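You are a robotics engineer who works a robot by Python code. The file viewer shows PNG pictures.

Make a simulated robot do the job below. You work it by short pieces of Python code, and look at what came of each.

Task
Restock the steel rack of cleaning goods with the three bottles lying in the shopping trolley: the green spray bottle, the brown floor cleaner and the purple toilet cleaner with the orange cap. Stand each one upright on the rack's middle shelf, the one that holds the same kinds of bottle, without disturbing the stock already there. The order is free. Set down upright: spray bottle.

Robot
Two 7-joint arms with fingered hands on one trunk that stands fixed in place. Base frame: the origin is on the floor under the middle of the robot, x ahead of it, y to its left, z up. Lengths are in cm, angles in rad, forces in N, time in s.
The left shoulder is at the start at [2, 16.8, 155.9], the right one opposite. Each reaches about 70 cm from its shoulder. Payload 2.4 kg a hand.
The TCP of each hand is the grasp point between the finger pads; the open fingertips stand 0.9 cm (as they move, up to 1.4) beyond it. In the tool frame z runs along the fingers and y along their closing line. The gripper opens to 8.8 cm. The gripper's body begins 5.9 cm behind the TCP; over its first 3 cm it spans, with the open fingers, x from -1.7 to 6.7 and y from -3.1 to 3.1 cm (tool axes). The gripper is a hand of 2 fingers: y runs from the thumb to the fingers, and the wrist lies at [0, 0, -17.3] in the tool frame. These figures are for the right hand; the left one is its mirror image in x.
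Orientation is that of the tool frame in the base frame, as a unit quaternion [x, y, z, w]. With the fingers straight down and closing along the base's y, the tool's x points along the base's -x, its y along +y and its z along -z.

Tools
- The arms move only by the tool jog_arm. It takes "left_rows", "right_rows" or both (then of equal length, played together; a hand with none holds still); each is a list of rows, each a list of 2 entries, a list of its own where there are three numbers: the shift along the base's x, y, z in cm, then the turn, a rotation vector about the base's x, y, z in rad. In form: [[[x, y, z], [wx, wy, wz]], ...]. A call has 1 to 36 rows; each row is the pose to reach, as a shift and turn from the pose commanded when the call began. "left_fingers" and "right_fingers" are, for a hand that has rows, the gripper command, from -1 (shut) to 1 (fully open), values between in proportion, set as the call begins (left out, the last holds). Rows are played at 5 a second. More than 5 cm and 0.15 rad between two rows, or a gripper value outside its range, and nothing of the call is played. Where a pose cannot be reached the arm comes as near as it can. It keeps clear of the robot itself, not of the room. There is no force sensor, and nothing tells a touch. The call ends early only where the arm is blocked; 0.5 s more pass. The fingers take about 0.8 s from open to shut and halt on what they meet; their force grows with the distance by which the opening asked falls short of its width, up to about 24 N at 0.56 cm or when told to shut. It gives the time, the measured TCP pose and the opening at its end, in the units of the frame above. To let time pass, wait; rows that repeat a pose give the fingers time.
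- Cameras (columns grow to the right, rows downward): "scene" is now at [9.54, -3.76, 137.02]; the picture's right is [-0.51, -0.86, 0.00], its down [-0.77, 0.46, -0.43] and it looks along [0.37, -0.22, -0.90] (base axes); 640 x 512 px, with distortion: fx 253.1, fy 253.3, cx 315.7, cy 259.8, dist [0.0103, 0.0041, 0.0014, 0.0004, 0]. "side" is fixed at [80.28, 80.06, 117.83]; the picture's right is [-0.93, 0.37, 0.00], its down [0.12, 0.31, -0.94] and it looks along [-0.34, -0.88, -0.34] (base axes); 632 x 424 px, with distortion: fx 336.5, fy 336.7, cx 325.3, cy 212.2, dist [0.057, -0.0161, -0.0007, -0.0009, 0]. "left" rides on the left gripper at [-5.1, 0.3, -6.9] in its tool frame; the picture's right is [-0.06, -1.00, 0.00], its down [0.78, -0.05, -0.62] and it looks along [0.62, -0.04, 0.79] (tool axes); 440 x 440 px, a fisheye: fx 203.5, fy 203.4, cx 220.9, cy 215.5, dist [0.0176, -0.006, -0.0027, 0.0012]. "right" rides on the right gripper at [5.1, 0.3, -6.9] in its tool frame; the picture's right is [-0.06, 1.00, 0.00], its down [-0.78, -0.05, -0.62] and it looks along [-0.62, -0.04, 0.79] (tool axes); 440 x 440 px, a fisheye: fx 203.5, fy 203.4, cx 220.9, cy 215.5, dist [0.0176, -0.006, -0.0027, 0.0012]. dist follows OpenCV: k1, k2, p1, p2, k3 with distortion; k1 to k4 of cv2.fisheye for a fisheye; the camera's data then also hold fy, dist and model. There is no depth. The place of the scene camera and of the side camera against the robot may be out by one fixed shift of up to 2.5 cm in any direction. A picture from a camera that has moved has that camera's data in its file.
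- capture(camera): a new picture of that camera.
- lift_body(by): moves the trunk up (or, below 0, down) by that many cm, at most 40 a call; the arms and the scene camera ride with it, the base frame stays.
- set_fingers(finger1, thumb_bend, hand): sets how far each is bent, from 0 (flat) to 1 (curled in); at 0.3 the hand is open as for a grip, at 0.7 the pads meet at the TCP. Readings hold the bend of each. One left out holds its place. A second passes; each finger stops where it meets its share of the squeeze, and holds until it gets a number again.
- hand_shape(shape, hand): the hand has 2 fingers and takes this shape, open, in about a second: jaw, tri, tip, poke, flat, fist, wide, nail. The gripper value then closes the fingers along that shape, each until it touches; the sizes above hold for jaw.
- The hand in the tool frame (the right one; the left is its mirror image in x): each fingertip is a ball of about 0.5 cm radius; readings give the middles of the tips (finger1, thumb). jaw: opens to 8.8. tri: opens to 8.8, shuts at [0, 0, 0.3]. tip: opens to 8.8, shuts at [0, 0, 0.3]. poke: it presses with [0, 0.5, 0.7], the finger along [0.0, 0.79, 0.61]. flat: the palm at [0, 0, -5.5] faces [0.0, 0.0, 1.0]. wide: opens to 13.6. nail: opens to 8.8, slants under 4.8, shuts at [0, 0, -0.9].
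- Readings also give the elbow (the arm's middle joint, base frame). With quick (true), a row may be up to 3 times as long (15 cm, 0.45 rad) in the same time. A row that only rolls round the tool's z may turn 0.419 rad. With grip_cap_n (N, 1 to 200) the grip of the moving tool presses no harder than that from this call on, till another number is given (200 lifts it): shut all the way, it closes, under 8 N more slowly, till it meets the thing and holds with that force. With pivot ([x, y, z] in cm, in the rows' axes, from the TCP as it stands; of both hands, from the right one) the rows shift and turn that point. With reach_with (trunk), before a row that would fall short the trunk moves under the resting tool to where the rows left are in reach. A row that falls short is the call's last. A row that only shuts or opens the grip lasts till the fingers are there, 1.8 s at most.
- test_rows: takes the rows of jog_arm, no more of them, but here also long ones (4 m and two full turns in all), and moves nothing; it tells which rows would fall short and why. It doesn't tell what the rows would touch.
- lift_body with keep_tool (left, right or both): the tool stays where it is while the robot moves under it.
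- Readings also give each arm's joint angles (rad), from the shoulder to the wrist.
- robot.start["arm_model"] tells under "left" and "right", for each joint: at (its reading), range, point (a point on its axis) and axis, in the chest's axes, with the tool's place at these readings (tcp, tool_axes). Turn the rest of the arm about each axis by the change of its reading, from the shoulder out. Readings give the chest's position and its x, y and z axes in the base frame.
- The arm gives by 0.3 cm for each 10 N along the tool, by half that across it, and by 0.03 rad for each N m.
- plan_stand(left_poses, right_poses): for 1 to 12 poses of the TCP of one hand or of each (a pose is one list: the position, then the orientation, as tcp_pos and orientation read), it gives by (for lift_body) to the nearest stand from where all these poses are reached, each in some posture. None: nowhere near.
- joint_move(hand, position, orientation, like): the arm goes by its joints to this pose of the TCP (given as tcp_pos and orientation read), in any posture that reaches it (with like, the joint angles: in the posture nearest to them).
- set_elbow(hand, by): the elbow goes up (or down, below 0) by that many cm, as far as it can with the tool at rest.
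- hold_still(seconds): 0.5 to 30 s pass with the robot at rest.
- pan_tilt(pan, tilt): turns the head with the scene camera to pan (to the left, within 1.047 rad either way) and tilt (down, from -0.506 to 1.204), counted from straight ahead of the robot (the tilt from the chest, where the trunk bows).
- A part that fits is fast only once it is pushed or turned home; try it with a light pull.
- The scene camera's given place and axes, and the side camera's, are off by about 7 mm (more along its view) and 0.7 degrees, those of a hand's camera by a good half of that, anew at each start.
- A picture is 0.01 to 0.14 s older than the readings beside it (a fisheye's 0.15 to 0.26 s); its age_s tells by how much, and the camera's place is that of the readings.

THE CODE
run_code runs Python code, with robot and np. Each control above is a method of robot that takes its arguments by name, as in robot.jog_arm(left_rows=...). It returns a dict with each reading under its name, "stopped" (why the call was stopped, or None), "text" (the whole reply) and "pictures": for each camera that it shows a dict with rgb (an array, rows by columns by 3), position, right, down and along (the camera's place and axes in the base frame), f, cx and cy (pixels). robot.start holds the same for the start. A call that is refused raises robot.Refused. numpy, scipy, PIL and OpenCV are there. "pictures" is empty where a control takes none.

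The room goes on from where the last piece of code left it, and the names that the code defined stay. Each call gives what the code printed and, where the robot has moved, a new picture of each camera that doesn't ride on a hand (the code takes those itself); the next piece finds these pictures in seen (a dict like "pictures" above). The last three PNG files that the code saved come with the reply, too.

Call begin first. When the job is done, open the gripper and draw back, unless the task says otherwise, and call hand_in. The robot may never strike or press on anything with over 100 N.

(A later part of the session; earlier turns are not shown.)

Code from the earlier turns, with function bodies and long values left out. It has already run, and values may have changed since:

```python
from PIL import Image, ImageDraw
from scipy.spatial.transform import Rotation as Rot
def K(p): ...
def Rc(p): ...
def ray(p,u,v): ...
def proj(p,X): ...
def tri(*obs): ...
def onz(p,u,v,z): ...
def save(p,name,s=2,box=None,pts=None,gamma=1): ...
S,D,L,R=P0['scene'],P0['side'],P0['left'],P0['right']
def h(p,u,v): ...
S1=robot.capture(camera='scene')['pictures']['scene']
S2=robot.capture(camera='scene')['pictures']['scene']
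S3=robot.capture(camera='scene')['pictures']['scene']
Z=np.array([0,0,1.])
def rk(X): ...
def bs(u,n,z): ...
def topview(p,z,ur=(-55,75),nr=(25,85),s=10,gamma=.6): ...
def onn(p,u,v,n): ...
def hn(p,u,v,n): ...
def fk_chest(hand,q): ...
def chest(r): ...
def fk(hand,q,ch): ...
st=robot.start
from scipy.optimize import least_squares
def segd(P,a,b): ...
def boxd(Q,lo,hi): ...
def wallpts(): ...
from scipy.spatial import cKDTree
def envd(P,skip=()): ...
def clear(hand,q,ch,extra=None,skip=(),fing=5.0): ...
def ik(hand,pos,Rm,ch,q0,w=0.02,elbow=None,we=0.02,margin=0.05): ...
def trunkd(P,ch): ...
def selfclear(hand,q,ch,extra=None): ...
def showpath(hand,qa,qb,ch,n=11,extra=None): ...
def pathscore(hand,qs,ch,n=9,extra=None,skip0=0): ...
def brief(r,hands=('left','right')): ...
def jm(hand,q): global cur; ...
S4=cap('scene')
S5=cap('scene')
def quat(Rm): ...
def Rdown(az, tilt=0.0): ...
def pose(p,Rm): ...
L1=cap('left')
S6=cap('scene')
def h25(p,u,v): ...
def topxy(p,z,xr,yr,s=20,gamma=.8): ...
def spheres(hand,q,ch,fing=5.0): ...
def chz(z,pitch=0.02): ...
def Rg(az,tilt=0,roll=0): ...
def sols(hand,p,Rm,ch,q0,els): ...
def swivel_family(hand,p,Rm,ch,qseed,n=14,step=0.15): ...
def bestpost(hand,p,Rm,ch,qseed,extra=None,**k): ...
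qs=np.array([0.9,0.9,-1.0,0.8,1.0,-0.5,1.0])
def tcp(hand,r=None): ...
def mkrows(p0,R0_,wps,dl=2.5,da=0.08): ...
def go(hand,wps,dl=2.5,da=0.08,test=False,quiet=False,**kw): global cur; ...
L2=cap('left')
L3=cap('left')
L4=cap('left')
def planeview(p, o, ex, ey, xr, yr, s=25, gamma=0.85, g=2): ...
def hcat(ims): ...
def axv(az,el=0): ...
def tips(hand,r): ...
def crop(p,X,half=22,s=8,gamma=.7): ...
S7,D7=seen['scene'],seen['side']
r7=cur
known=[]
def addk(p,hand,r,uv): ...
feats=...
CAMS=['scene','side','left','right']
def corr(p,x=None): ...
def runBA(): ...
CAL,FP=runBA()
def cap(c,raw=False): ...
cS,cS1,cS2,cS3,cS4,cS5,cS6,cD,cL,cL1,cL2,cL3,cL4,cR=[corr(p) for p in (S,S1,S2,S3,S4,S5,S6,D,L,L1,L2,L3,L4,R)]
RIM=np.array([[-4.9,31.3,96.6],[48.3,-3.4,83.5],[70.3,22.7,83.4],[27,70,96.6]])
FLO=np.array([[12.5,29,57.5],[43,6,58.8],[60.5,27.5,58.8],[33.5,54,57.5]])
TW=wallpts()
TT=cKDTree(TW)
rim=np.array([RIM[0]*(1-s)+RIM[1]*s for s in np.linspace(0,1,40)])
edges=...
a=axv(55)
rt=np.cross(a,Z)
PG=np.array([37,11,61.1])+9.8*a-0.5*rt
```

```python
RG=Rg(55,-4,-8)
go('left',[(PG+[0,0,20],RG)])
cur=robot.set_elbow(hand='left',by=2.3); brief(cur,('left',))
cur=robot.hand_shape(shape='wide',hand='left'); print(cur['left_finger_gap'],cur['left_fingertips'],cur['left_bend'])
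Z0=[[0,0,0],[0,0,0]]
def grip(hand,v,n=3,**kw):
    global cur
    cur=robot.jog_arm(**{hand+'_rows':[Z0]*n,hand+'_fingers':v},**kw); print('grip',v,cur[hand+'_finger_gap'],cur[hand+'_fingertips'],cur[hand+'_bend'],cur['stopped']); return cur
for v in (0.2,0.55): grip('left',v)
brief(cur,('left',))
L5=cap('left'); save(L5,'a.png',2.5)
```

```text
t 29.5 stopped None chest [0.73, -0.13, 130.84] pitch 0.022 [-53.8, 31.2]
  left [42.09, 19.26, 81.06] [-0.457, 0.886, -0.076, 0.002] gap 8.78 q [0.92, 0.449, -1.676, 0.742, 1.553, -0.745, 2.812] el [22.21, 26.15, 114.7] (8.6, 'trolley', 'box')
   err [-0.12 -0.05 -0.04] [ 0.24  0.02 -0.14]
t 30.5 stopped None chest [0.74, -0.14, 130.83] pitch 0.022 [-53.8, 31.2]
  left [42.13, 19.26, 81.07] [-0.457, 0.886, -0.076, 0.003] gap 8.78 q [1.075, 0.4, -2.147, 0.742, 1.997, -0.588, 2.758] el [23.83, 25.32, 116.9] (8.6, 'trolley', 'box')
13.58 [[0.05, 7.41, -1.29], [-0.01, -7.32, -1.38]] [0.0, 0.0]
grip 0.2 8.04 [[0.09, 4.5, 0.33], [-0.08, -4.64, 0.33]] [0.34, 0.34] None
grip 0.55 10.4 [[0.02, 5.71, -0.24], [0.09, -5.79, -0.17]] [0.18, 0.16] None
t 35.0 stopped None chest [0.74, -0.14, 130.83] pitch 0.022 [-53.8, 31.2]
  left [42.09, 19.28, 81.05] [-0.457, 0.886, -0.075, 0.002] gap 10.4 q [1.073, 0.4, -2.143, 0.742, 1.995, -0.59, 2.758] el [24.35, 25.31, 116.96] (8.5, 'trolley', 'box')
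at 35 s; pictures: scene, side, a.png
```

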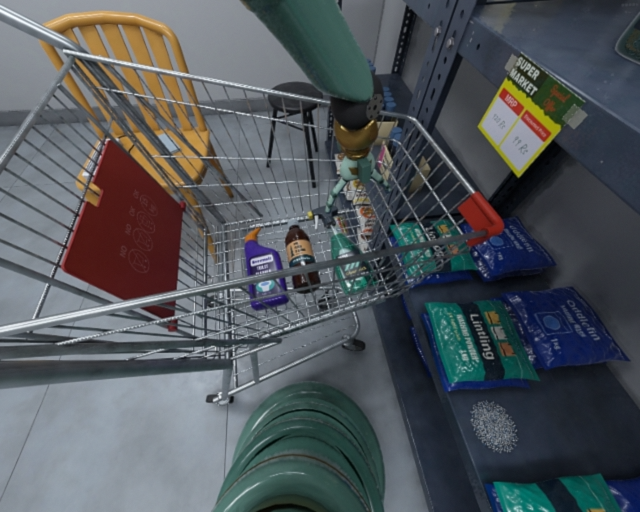

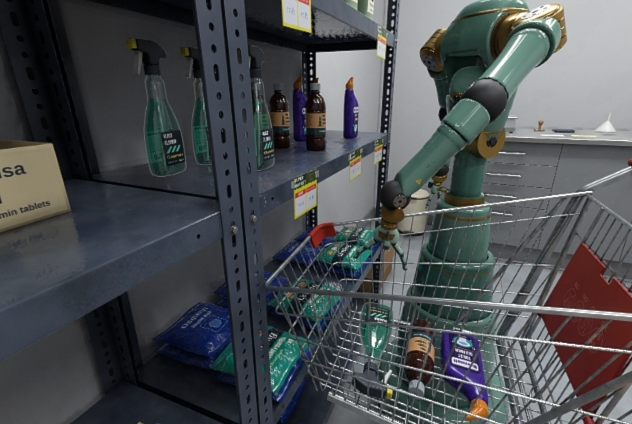

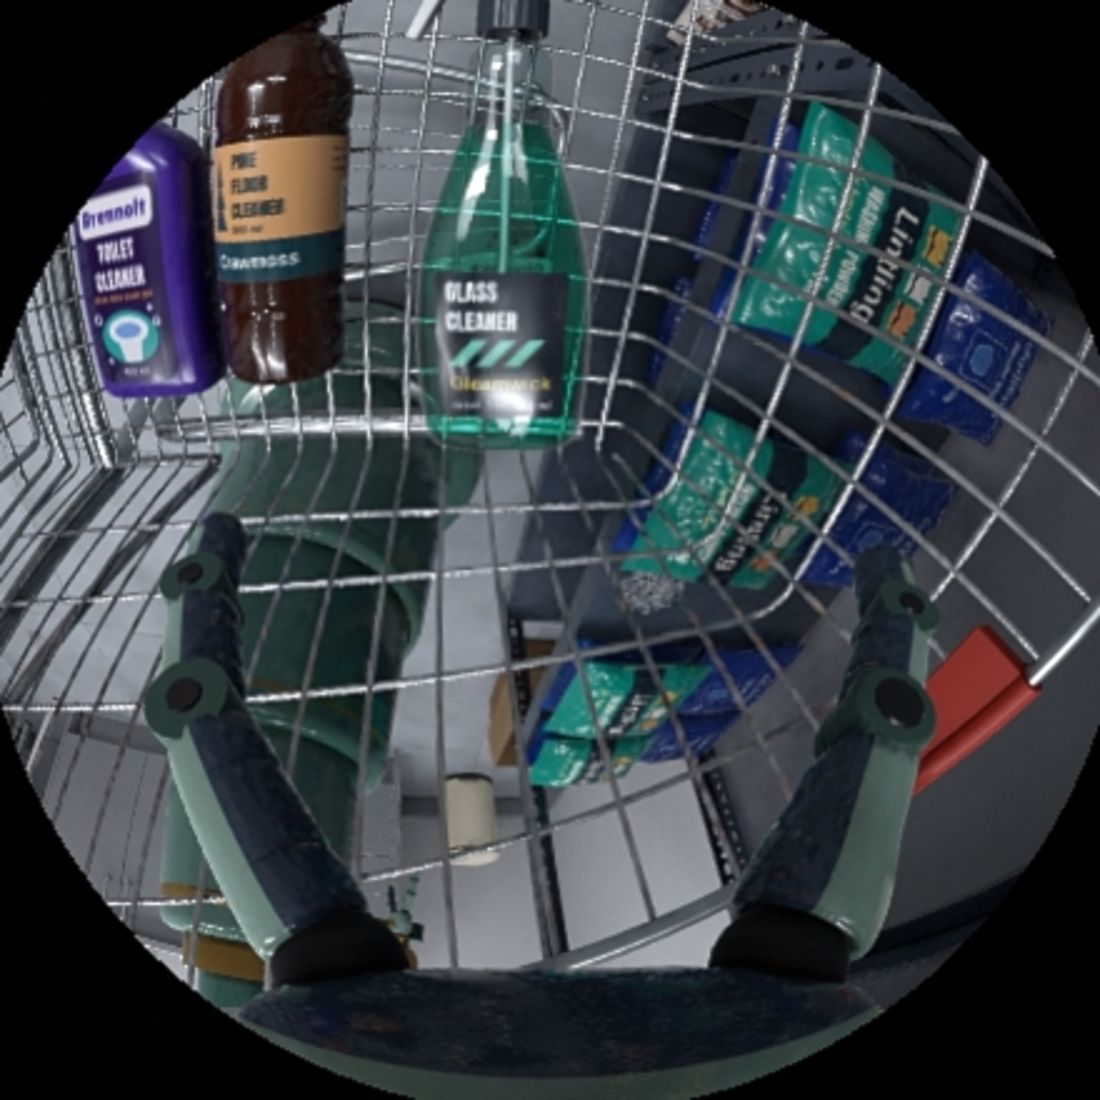

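```python
def armclear(r=None):
    r=r or cur; P,rr,nm=spheres('left',r['left_joint angles'],chest(r)); return round(float((TT.query(P)[0]-.6-rr)[:17].min()),1)
def lift(by,**kw):
    global cur
    cur=robot.lift_body(by=by,**kw); brief(cur,('left',)); print('   arm-trolley',armclear(),'right',cur['right_tcp_pos'],clear('right',cur['right_joint angles'],chest(cur)))
lift(-6); lift(-6)
robot.hold_still(seconds=.5); L6=cap('left',True); save(L6,'a.png',2.5)
```

```text
t 36.3 stopped None chest [1.05, 0.06, 124.88] pitch 0.037 [-47.8, 37.2]
  left [41.93, 19.26, 75.14] [-0.457, 0.886, -0.075, 0.002] gap 10.4 q [0.737, 0.45, -1.143, 0.805, 1.121, -0.932, 2.794] el [20.15, 26.25, 106.24] (7.5, 'trolley', 'box')
   arm-trolley 11.0 right [-20.0, -38.12, 65.06] (17.1, 'postR', 'box')
t 38.2 stopped None chest [1.54, -0.02, 118.86] pitch 0.057 [-41.8, 43.2]
  left [41.84, 19.18, 69.08] [-0.457, 0.886, -0.075, 0.002] gap 10.4 q [0.534, 0.279, -0.421, 0.855, 0.585, -1.157, 2.599] el [17.68, 23.05, 96.63] (1.7, 'trolley', 'upper')
   arm-trolley 1.7 right [-19.98, -38.05, 59.0] (17.2, 'postR', 'box')
at 39 s; pictures: scene, side, a.png
```

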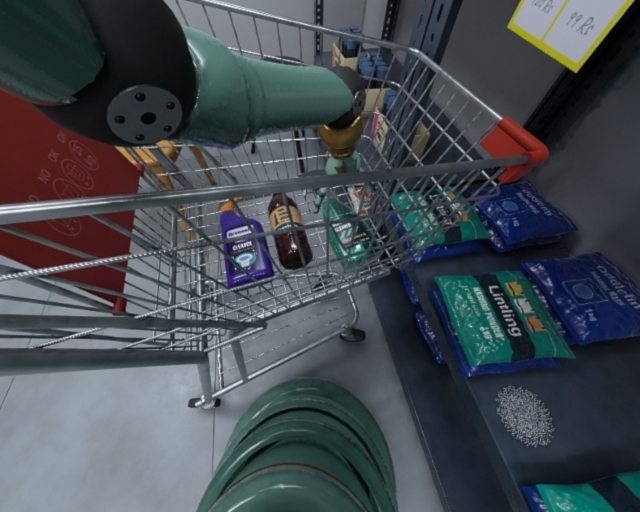

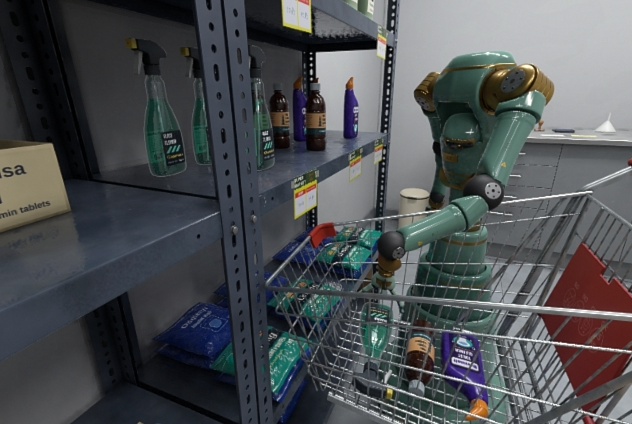

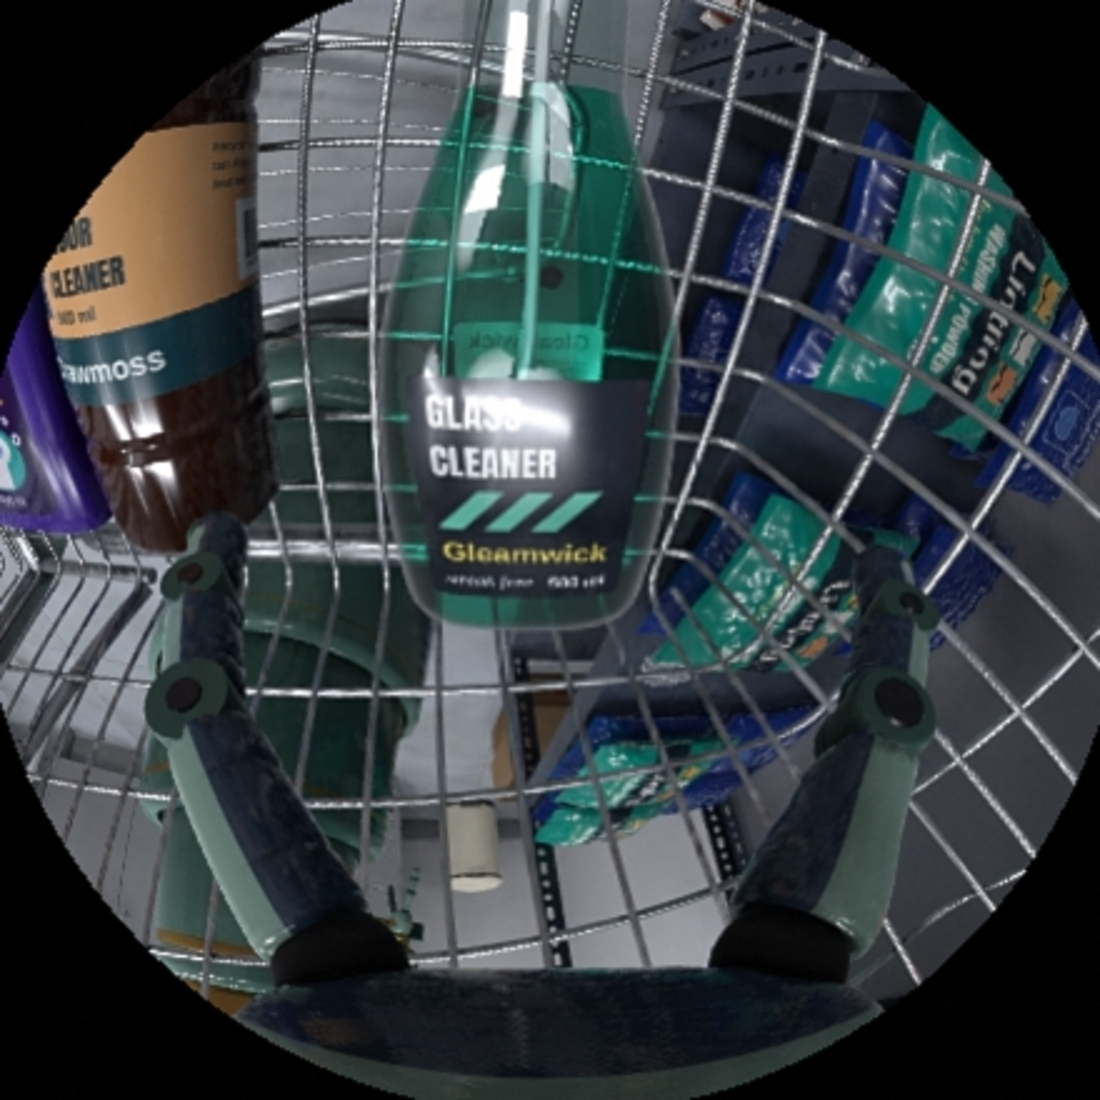

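```python
cur=robot.set_elbow(hand='left',by=8); brief(cur,('left',)); print(armclear())
def chz(z):
    return np.array([np.interp(z,[105,112,118.9,124.9,130.9,156],[3.3,2.3,1.54,1.05,.72,.4]),0,z]),Rot.from_rotvec([0,np.interp(z,[105,112,118.9,124.9,130.9,156],[.115,.085,.057,.037,.022,.003]),0]).as_matrix()
def famrep(p,Rm,z,qseed=qs):
    c=chz(z); fam,err=swivel_family('left',np.array(p,float),Rm,c,qseed,n=22,step=.3); o=[]
    for q in fam:
        if q[2]<-0.3:
            P,r,nm=spheres('left',q,c); d=(TT.query(P)[0]-.6-r)[:17].min(); o.append(f'{q[2]:.1f}/{q[6]:.2f}:{d:.1f}')
    print(z,np.array(p),'q4 %.2f'%fam[0][3] if fam else err,o)
for z in (115,113.5,112):
    for dz in (0,6,12,20): famrep(PG+[0,0,dz],RG,z)
L6['cam']='left'; cL6=corr(L6)
print(tri(h25(cL6,521,511),h25(L5,498,352),h25(cL4,548,413),h25(cL2,668,441),h25(cL3,809,493)))
print(tri(h25(cL6,434,411),h25(L5,450,291),h25(cL4,504,354),h25(cL2,632,384)))
a=axv(55); rt=np.cross(a,Z)
hcat([planeview(p,PG+[0,0,.4],rt,a,(-10,10),(-12,12)) for p in (cL6,L5)]).save('a.png')
```

```text
t 40.7 stopped None chest [1.58, -0.01, 118.82] pitch 0.058 [-41.8, 43.2]
  left [41.88, 19.13, 69.04] [-0.459, 0.885, -0.076, 0.003] gap 10.4 q [1.031, 0.49, -1.88, 0.857, 1.642, -0.663, 2.904] el [23.83, 27.14, 103.87] (6.3, 'trolley', 'box')
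10.4
115 [42.21 19.31 61.1 ] 0.3778086384475408 []
115 [42.21 19.31 67.1 ] q4 0.95 ['-2.4/2.84:10.9', '-2.2/2.91:10.7', '-2.0/2.95:10.0', '-1.8/2.96:9.1', '-1.6/2.94:7.9', '-1.4/2.91:6.6', '-1.1/2.87:5.3', '-0.9/2.81:3.9', '-0.7/2.74:2.2', '-0.5/2.66:0.5']
115 [42.21 19.31 73.1 ] q4 1.27 ['-0.9/2.95:5.4', '-0.7/2.88:3.6', '-0.5/2.79:1.6']
115 [42.21 19.31 81.1 ] q4 1.53 ['-0.4/2.89:3.1']
113.5 [42.21 19.31 61.1 ] q4 0.54 ['-2.5/2.46:5.5', '-2.3/2.53:5.3', '-2.1/2.59:5.0', '-1.9/2.63:4.6', '-1.7/2.65:4.1', '-1.5/2.65:3.5', '-1.3/2.64:2.8', '-1.1/2.62:2.0', '-0.9/2.58:1.2', '-0.6/2.53:0.4', '-0.4/2.48:-0.4']
113.5 [42.21 19.31 67.1 ] q4 1.06 ['-1.1/2.91:4.4', '-0.9/2.85:2.8', '-0.6/2.77:1.2', '-0.4/2.68:-0.3']
113.5 [42.21 19.31 73.1 ] q4 1.34 ['-0.8/2.96:4.2', '-0.6/2.88:2.2', '-0.4/2.78:0.3']
113.5 [42.21 19.31 81.1 ] q4 1.58 ['-0.4/2.89:2.0']
112 [42.21 19.31 61.1 ] q4 0.75 ['-2.5/2.60:6.6', '-2.3/2.69:6.3', '-2.1/2.76:5.9', '-2.0/2.79:5.3', '-1.7/2.81:4.5', '-1.5/2.80:3.7', '-1.3/2.78:2.7', '-1.1/2.74:1.7', '-0.9/2.69:0.6', '-0.6/2.63:-0.5', '-0.4/2.55:-1.4']
112 [42.21 19.31 67.1 ] q4 1.15 ['-0.9/2.92:3.0', '-0.7/2.85:1.3', '-0.5/2.76:-0.4', '-0.3/2.66:-2.1']
112 [42.21 19.31 73.1 ] q4 1.40 ['-0.5/2.89:1.2', '-0.4/2.78:-0.8']
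112 [42.21 19.31 81.1 ] q4 1.62 ['-0.4/2.91:1.4']
(array([39.95, 16.51, 64.22]), [0.05, 0.07, 0.02, 0.05, 0.06])
(array([39.85, 20.21, 63.73]), [0.04, 0.08, 0.04, 0.02])
at 41 s; pictures: scene, side, a.png
```

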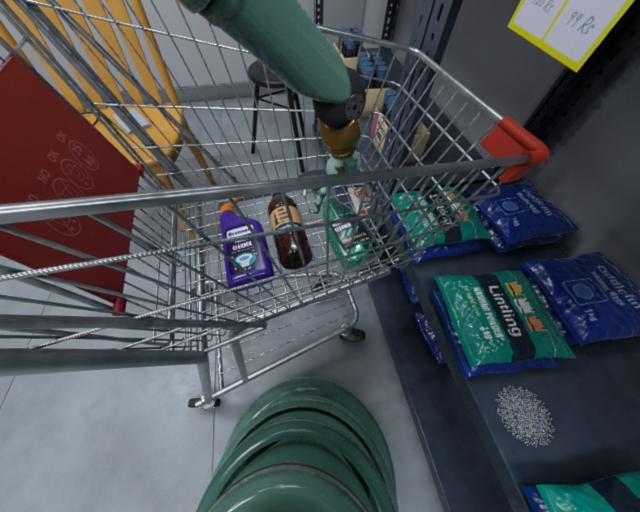

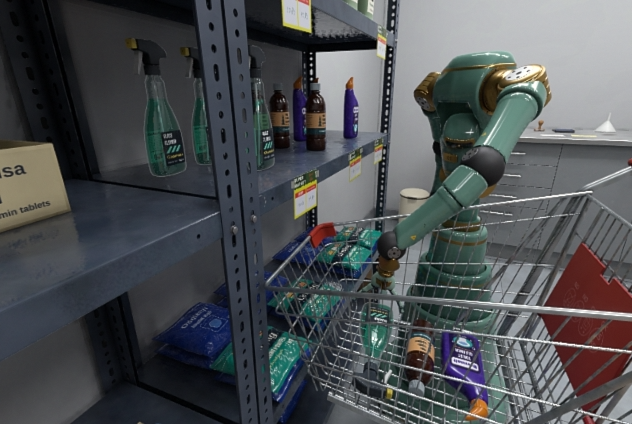

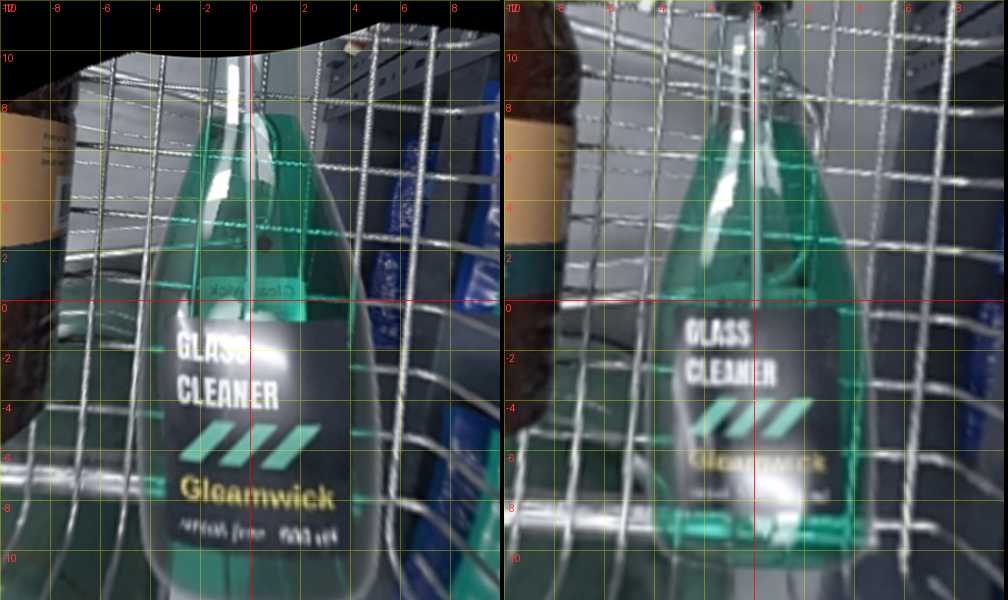

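```python
def toolcam(p,r=None,hand='left'):
    t,Rm=tcp(hand,r); q=dict(p); q['position']=Rm.T@(np.array(p['position'])-t)
    for k in('right','down','along'): q[k]=Rm.T@np.array(p[k])
    return q
TC=toolcam(cap('left'))
for nm,(u,v) in dict(kn_out=(147,703),dj_out=(160,580),kn_in=(245,690),tip_in=(243,540),tip=(222,513),Rkn_out=(935,705),Rdj_out=(938,610),Rtip_in=(853,570),Rkn_in=(835,705)).items():
    o,d=ray(TC,u/2.5-.3,v/2.5-.3); print(nm,o+d*(0-o[0])/d[0])
PG=PG+0.25*rt
grip('left',0.45)
go('left',[([PG[0],PG[1],69.0],RG)])
cur=robot.set_elbow(hand='left',by=2); brief(cur,('left',))
lift(-3)
cur=robot.set_elbow(hand='left',by=5); brief(cur,('left',)); print(armclear())
L7=cap('left'); save(L7,'a.png',2.5)
```

```text
kn_out [ 0.    5.44 -3.85]
dj_out [ 0.    6.65 -1.54]
kn_in [ 0.    3.99 -3.34]
tip_in [ 0.    5.46 -0.36]
tip [0.   6.37 0.4 ]
Rkn_out [ 0.   -5.63 -3.44]
Rdj_out [ 0.   -7.03 -1.44]
Rtip_in [ 0.   -5.48 -0.38]
Rkn_in [ 0.   -3.77 -3.24]
grip 0.45 9.41 [[-0.02, 5.38, 0.08], [-0.07, -5.48, -0.04]] [0.23, 0.25] None
t 42.4 stopped None chest [1.57, -0.0, 118.82] pitch 0.058 [-41.8, 43.2]
  left [42.48, 19.19, 69.06] [-0.458, 0.885, -0.08, 0.003] gap 9.43 q [1.019, 0.473, -1.85, 0.808, 1.667, -0.674, 2.85] el [23.46, 26.67, 103.79] (6.5, 'trolley', 'f')
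   err [0.06 0.02 0.06] [-0.13 -0.28  0.02]
t 43.3 stopped None chest [1.58, -0.02, 118.82] pitch 0.058 [-41.8, 43.2]
  left [42.58, 19.28, 69.08] [-0.458, 0.885, -0.08, 0.002] gap 9.43 q [1.138, 0.415, -2.201, 0.799, 2.021, -0.552, 2.782] el [25.23, 25.67, 105.2] (6.5, 'trolley', 'f')
t 44.3 stopped None chest [1.77, -0.02, 115.94] pitch 0.070 [-38.8, 46.2]
  left [42.37, 19.38, 66.08] [-0.457, 0.886, -0.078, -0.001] gap 9.43 q [0.791, 0.475, -1.218, 0.826, 1.182, -0.908, 2.812] el [20.94, 26.5, 97.62] (5.5, 'trolley', 'f')
   arm-trolley 5.7 right [-20.07, -38.0, 56.11] (17.2, 'postR', 'box')
t 45.7 stopped None chest [1.81, -0.03, 115.92] pitch 0.070 [-38.8, 46.2]
  left [42.7, 19.2, 65.99] [-0.458, 0.885, -0.081, 0.0] gap 9.43 q [1.115, 0.45, -2.079, 0.826, 1.869, -0.592, 2.834] el [24.76, 26.57, 101.52] (5.3, 'trolley', 'f')
9.7
at 46 s; pictures: scene, side, a.png
```

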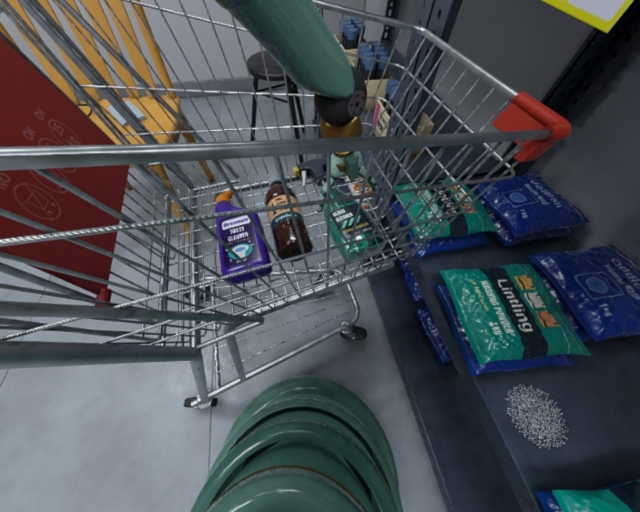

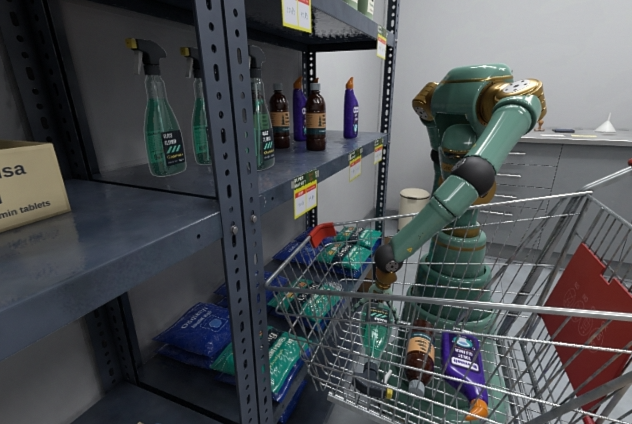

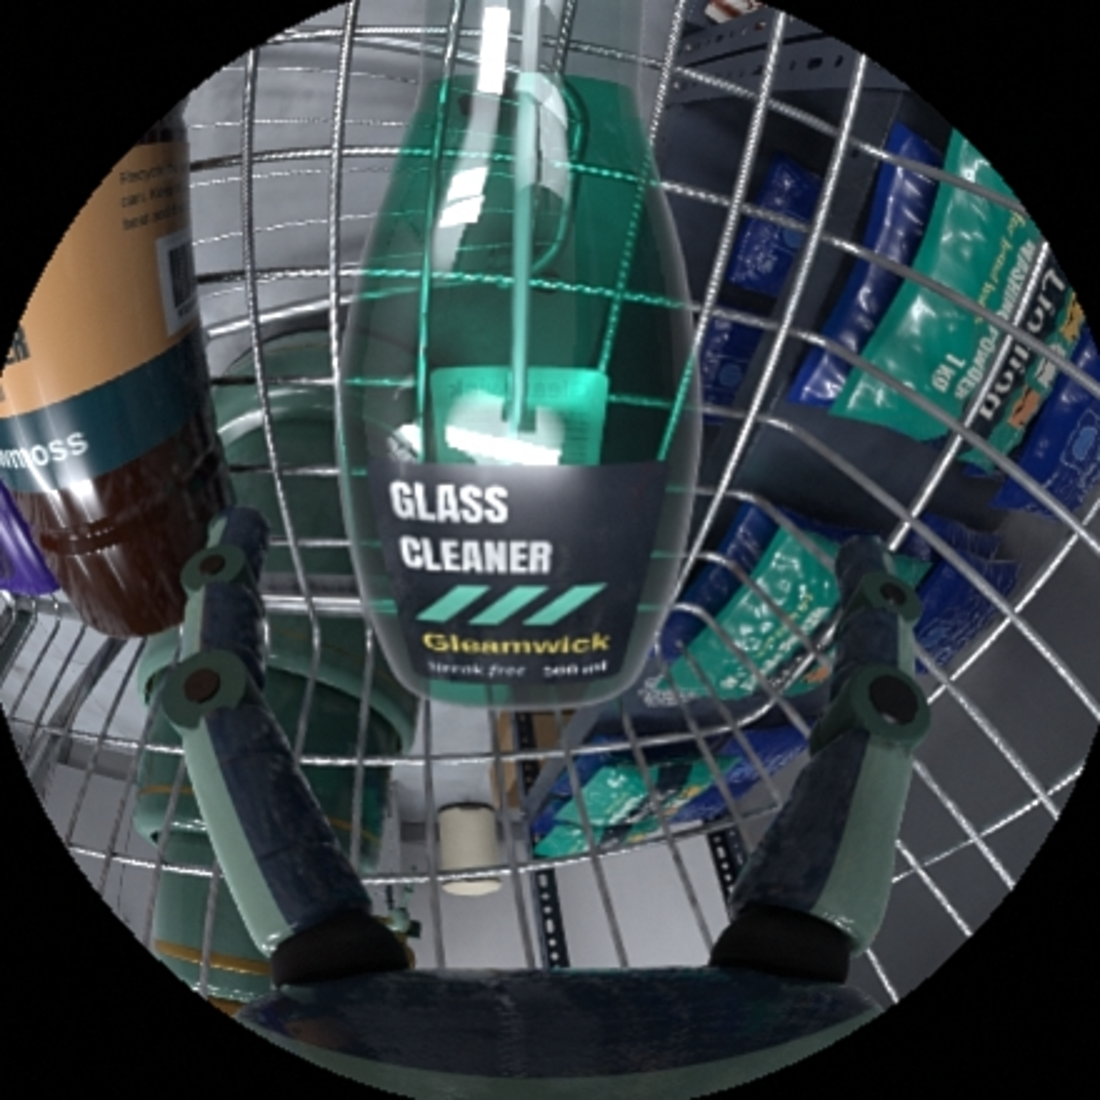

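```python
cur=robot.set_elbow(hand='left',by=1.2)
go('left',[([PG[0],PG[1],66.3],RG)])
lift(-2.7)
cur=robot.set_elbow(hand='left',by=4.5); brief(cur,('left',)); print(armclear())
robot.hold_still(seconds=.5); L8=cap('left'); save(L8,'a.png',2.5)
hcat([planeview(p,PG+[0,0,.4],rt,a,(-10,10),(-12,12)) for p in (L7,L8)]).save('b.png')
go('left',[(PG,RG)],test=True)
```

```text
t 47.2 stopped None chest [2.02, 0.03, 115.75] pitch 0.070 [-38.8, 46.2]
  left [42.18, 19.16, 66.42] [-0.461, 0.884, -0.08, 0.0] gap 9.43 q [1.201, 0.431, -2.283, 0.885, 2.035, -0.51, 2.841] el [26.01, 26.28, 103.27] (5.5, 'trolley', 'f')
   err [-0.24 -0.01  0.12] [-0.29  0.05  0.35]
t 48.1 stopped None chest [2.16, -0.07, 113.12] pitch 0.082 [-36.1, 48.9]
  left [42.3, 19.39, 63.71] [-0.459, 0.885, -0.077, 0.0] gap 9.43 q [0.812, 0.52, -1.279, 0.909, 1.187, -0.899, 2.887] el [21.42, 27.72, 95.17] (4.1, 'trolley', 'upper')
   arm-trolley 4.1 right [-19.93, -38.15, 53.34] (17.1, 'postR', 'box')
t 49.6 stopped None chest [2.19, -0.08, 113.11] pitch 0.083 [-36.1, 48.9]
  left [42.27, 19.38, 63.6] [-0.461, 0.884, -0.08, 0.002] gap 9.43 q [1.101, 0.504, -1.976, 0.909, 1.691, -0.623, 2.941] el [24.74, 27.61, 99.28] (4.6, 'trolley', 'f')
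7.5
2 every row is in reach
left fingertips at the last pose, as now bent (base frame): [[38.1, 22.0, 60.4], [46.9, 15.8, 61.9]]
at 50 s; pictures: scene, side, a.png, b.png
```

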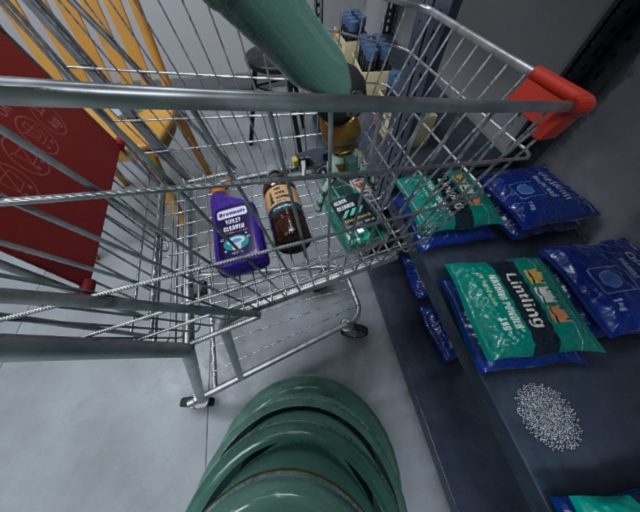

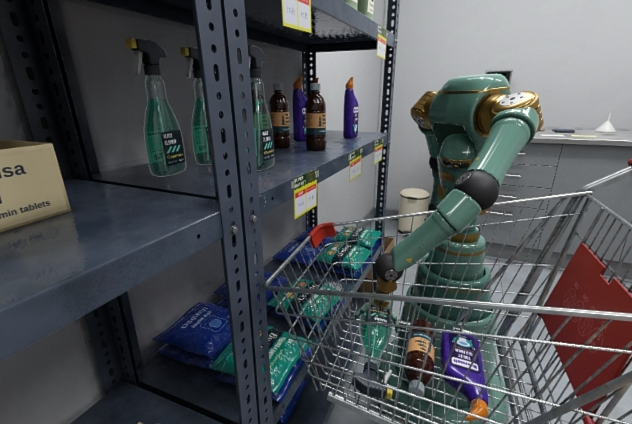

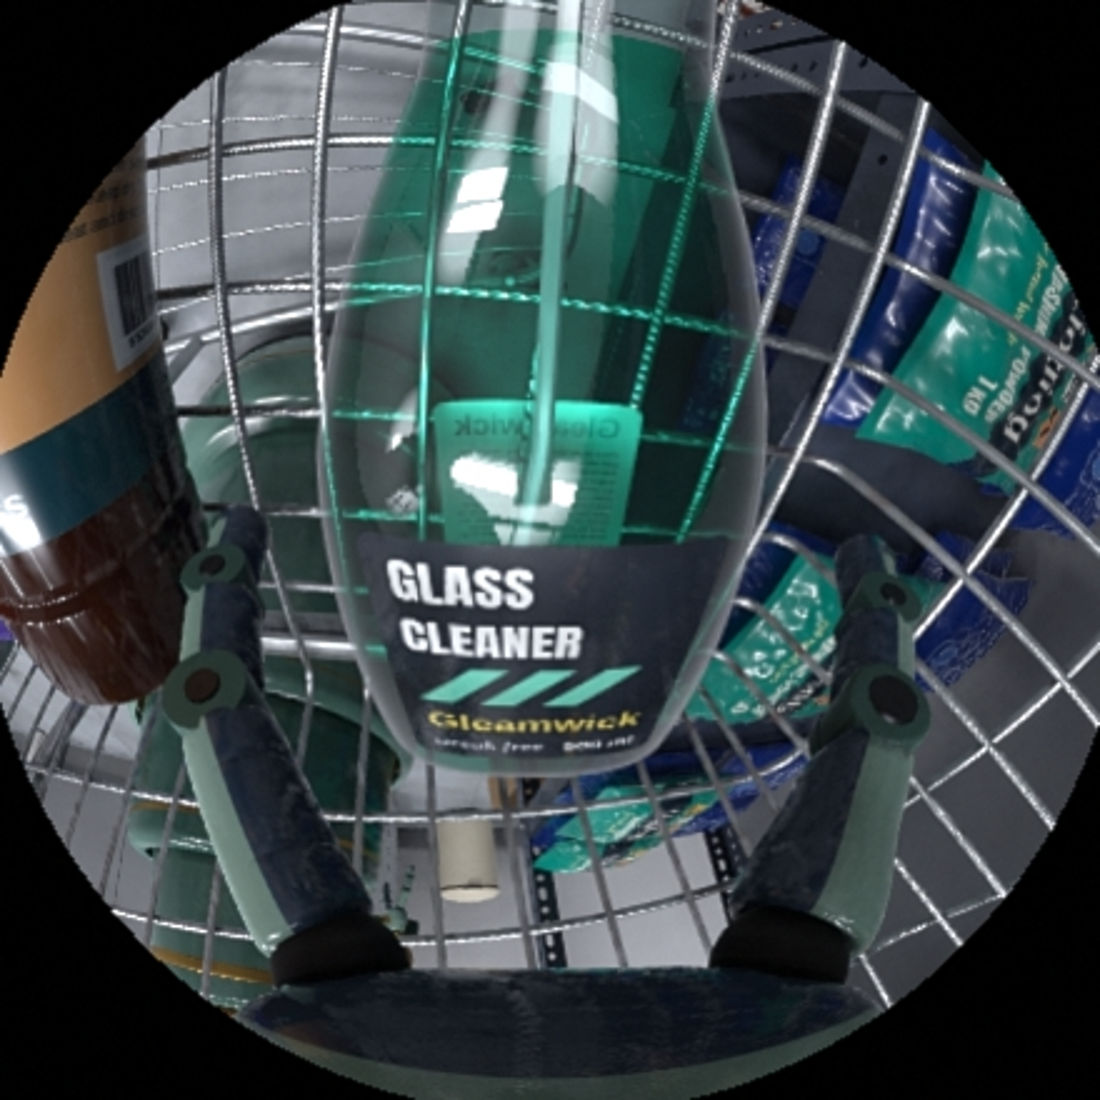

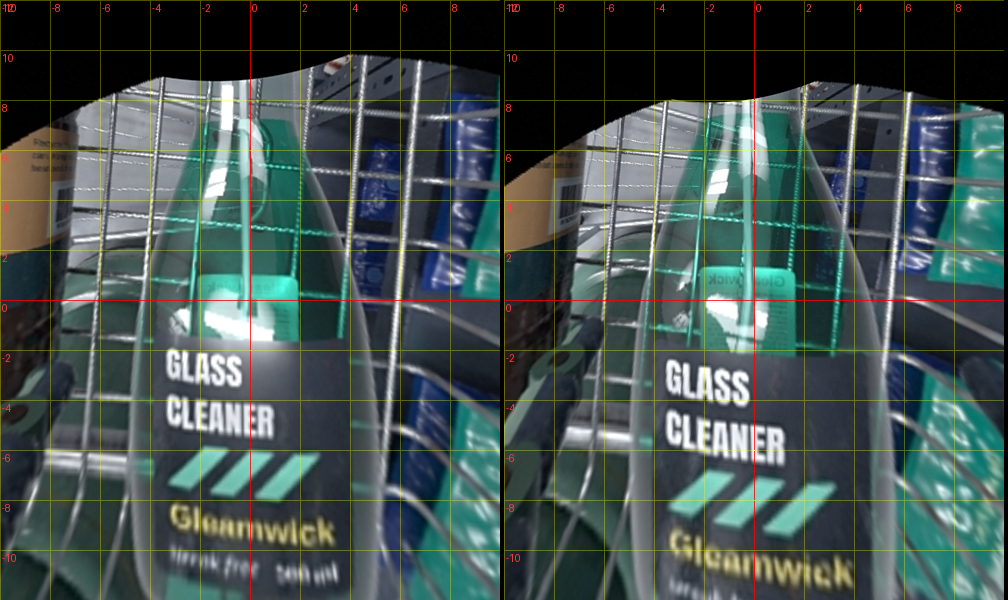

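```python
RG=Rg(55,-4,-6.5); PG[2]=61.0
go('left',[(PG,RG)],test=True)
go('left',[(PG,RG)],dl=0.9); print(armclear())
L9=cap('left'); save(L9,'a.png',2.5)
grip('left',-1,n=2); brief(cur,('left',)); robot.hold_still(seconds=.5)
L10=cap('left'); save(L10,'b.png',2.5); r10=cur
```

```text
2 every row is in reach
left fingertips at the last pose, as now bent (base frame): [[38.1, 22.1, 60.4], [46.9, 15.8, 61.7]]
t 51.2 stopped None chest [2.19, -0.1, 113.12] pitch 0.083 [-36.1, 48.9]
  left [42.42, 18.86, 61.17] [-0.457, 0.887, -0.063, -0.006] gap 9.43 q [0.997, 0.365, -1.887, 0.616, 1.78, -0.679, 2.74] el [24.45, 23.96, 96.61] (3.2, 'trolley', 'f')
   err [ 0.   -0.31  0.17] [ 0.28  0.29 -0.27]
4.8
grip -1 8.11 [[0.01, 4.47, 0.39], [0.0, -4.24, 0.39]] [0.34, 0.34] None
t 52.5 stopped None chest [2.16, -0.09, 113.12] pitch 0.082 [-36.1, 48.9]
  left [42.4, 19.05, 61.23] [-0.458, 0.887, -0.061, -0.006] gap 8.11 q [0.998, 0.367, -1.888, 0.62, 1.778, -0.679, 2.742] el [24.34, 23.6, 96.38] (3.2, 'trolley', 'f')
at 53 s; pictures: scene, side, a.png, b.png
```

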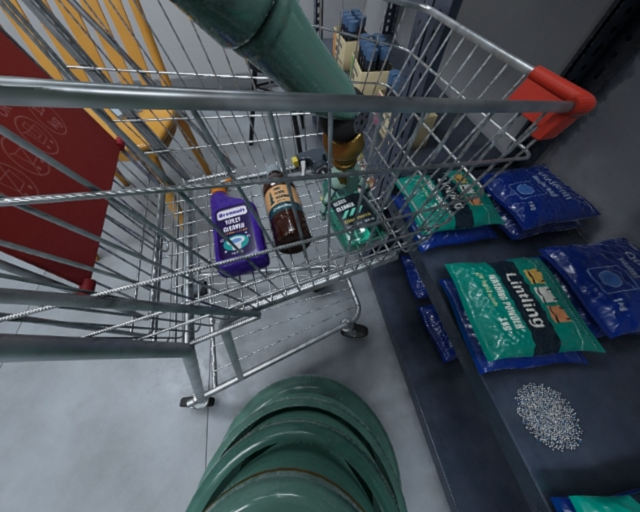

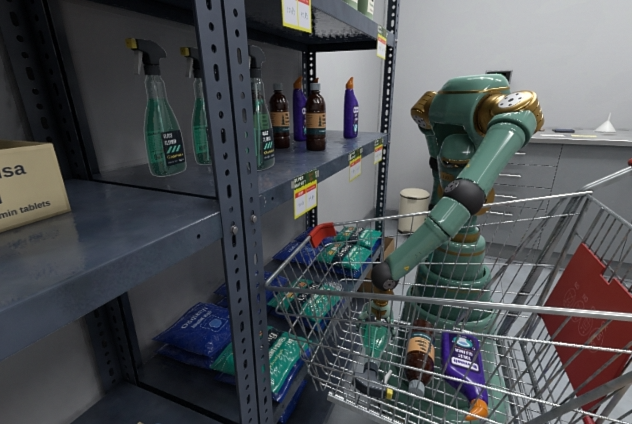

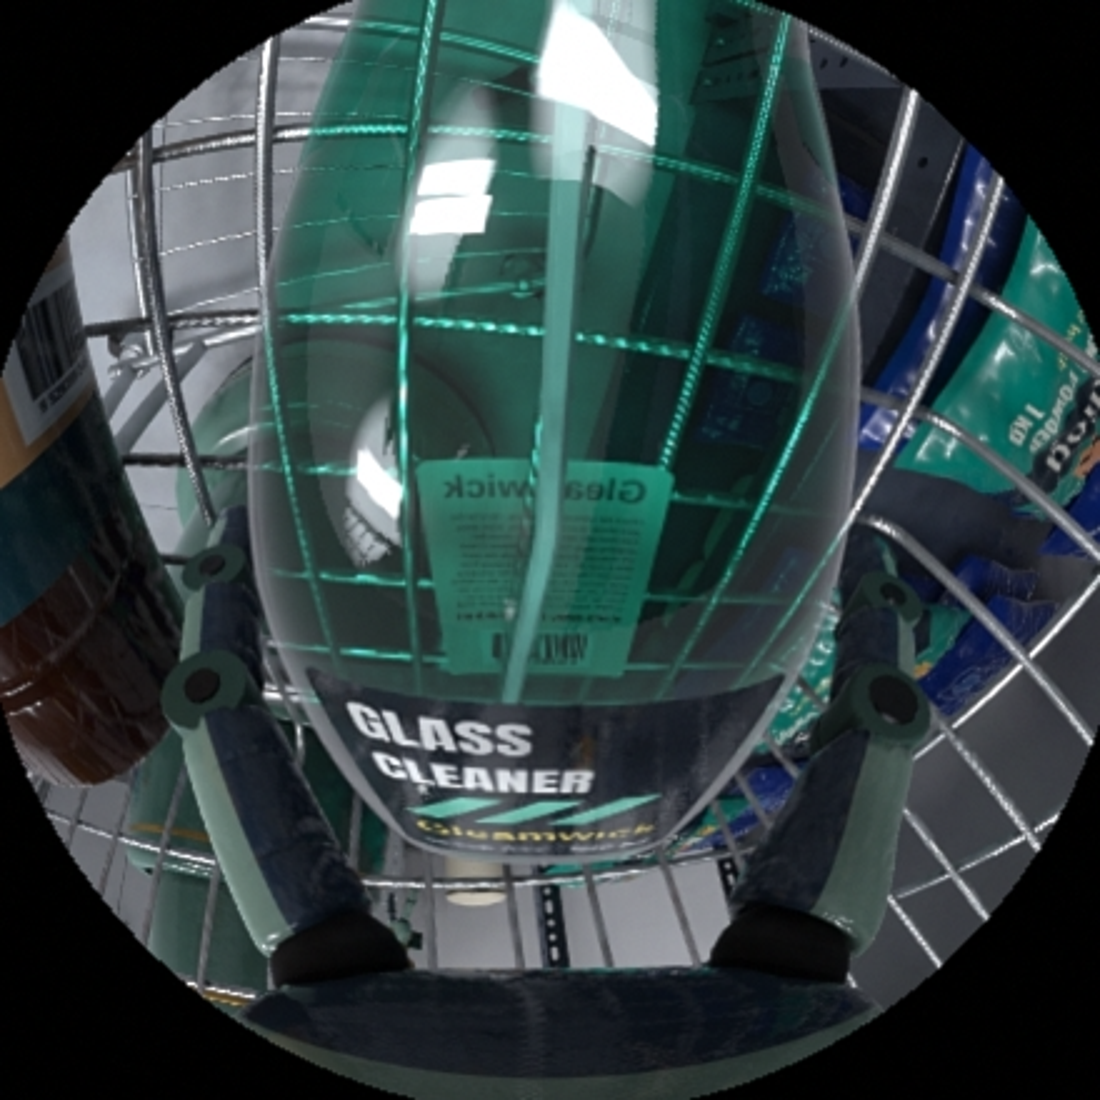

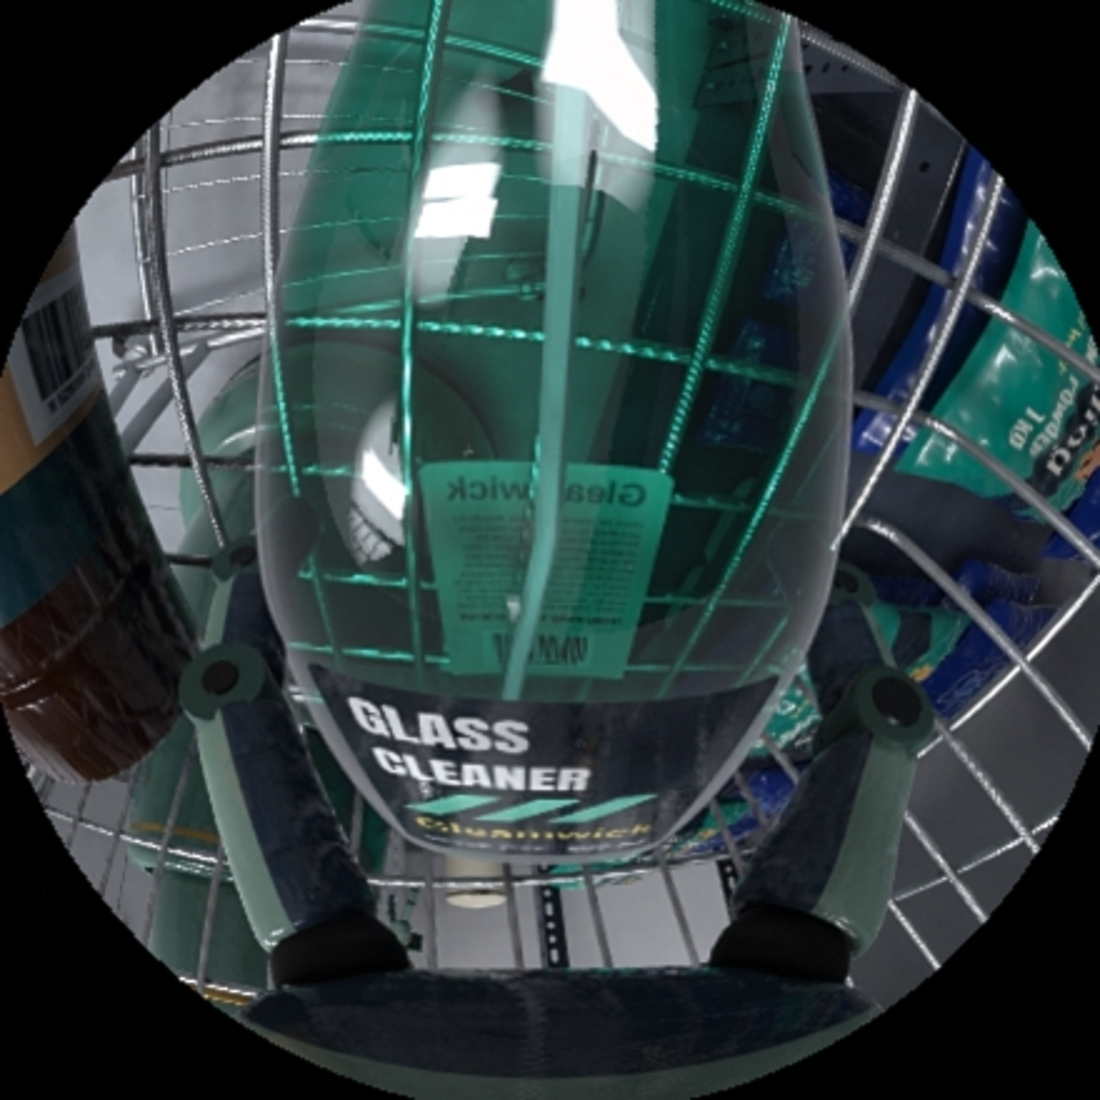

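```python
p,Rm=tcp('left')
go('left',[(p+[0,0,3],Rm)],dl=0.6); print(armclear(),cur['left_fingertips'])
robot.hold_still(seconds=1); L11=cap('left'); save(L11,'a.png',2.5)
```

```text
t 54.3 stopped None chest [2.3, 0.05, 113.2] pitch 0.083 [-36.1, 48.9]
  left [42.47, 19.11, 64.21] [-0.458, 0.887, -0.061, -0.005] gap 7.69 q [1.124, 0.483, -2.0, 0.899, 1.7, -0.663, 2.951] el [25.17, 26.83, 99.31] (4.4, 'trolley', 'f')
   err [ 0.07  0.06 -0.02] [ 0.05 -0.1   0.01]
7.9 [[0.01, 4.47, 0.39], [0.0, -4.13, 0.24]]
at 55 s; pictures: scene, side, a.png
```

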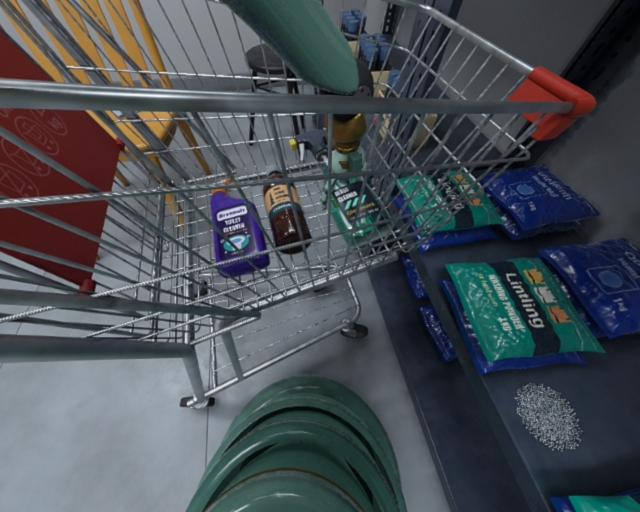

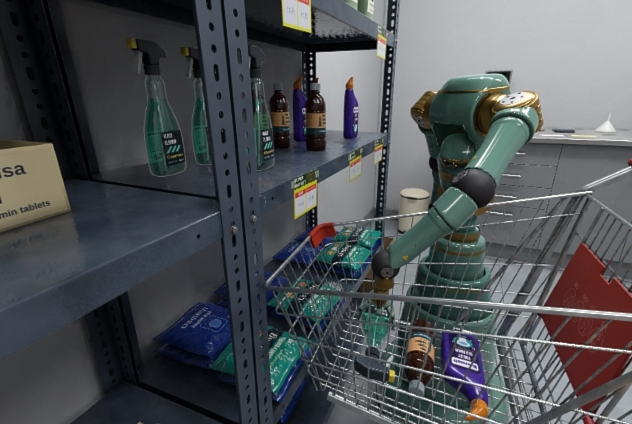

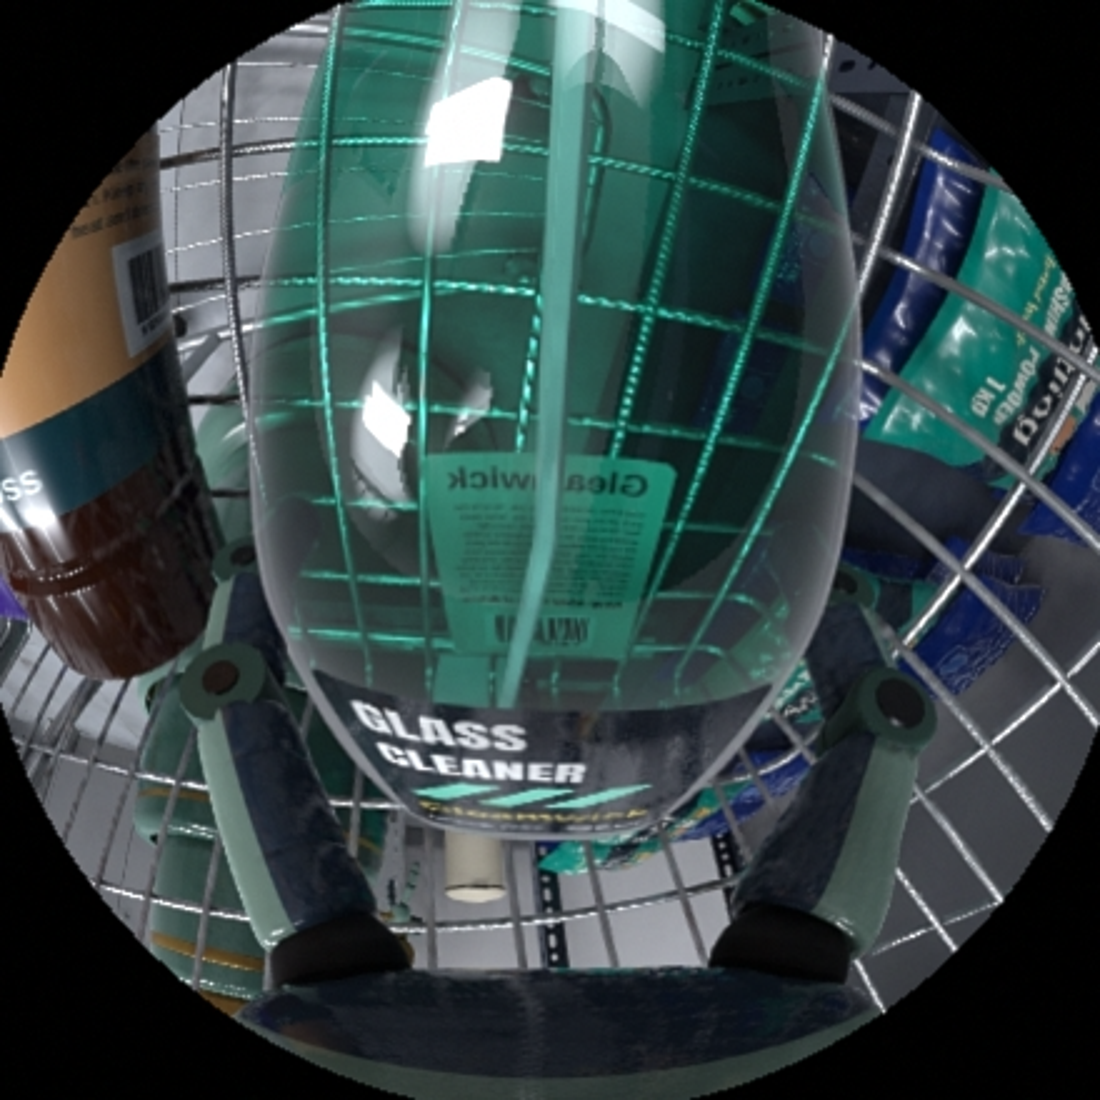

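```python
cur=robot.hold_still(seconds=3); print(cur['left_finger_gap'],cur['left_fingertips'])
L12=cap('left')
def side(ps,box=(60,150,380,370),s=2):
    return hcat([Image.fromarray(p['rgb']).crop(box).resize(((box[2]-box[0])*s,(box[3]-box[1])*s),Image.BICUBIC) for p in ps])
side([L11,L12]).save('a.png')
D12=cap('side'); S12=cap('scene')
hcat([Image.fromarray(D12['rgb']).crop((330,260,440,410)).resize((550,750),Image.BICUBIC),Image.fromarray(S12['rgb']).crop((280,110,390,260)).resize((550,750),Image.BICUBIC)]).save('b.png')
```

```text
7.65 [[0.01, 4.47, 0.39], [0.0, -4.13, 0.24]]
at 58 s; pictures: scene, side, a.png, b.png
```

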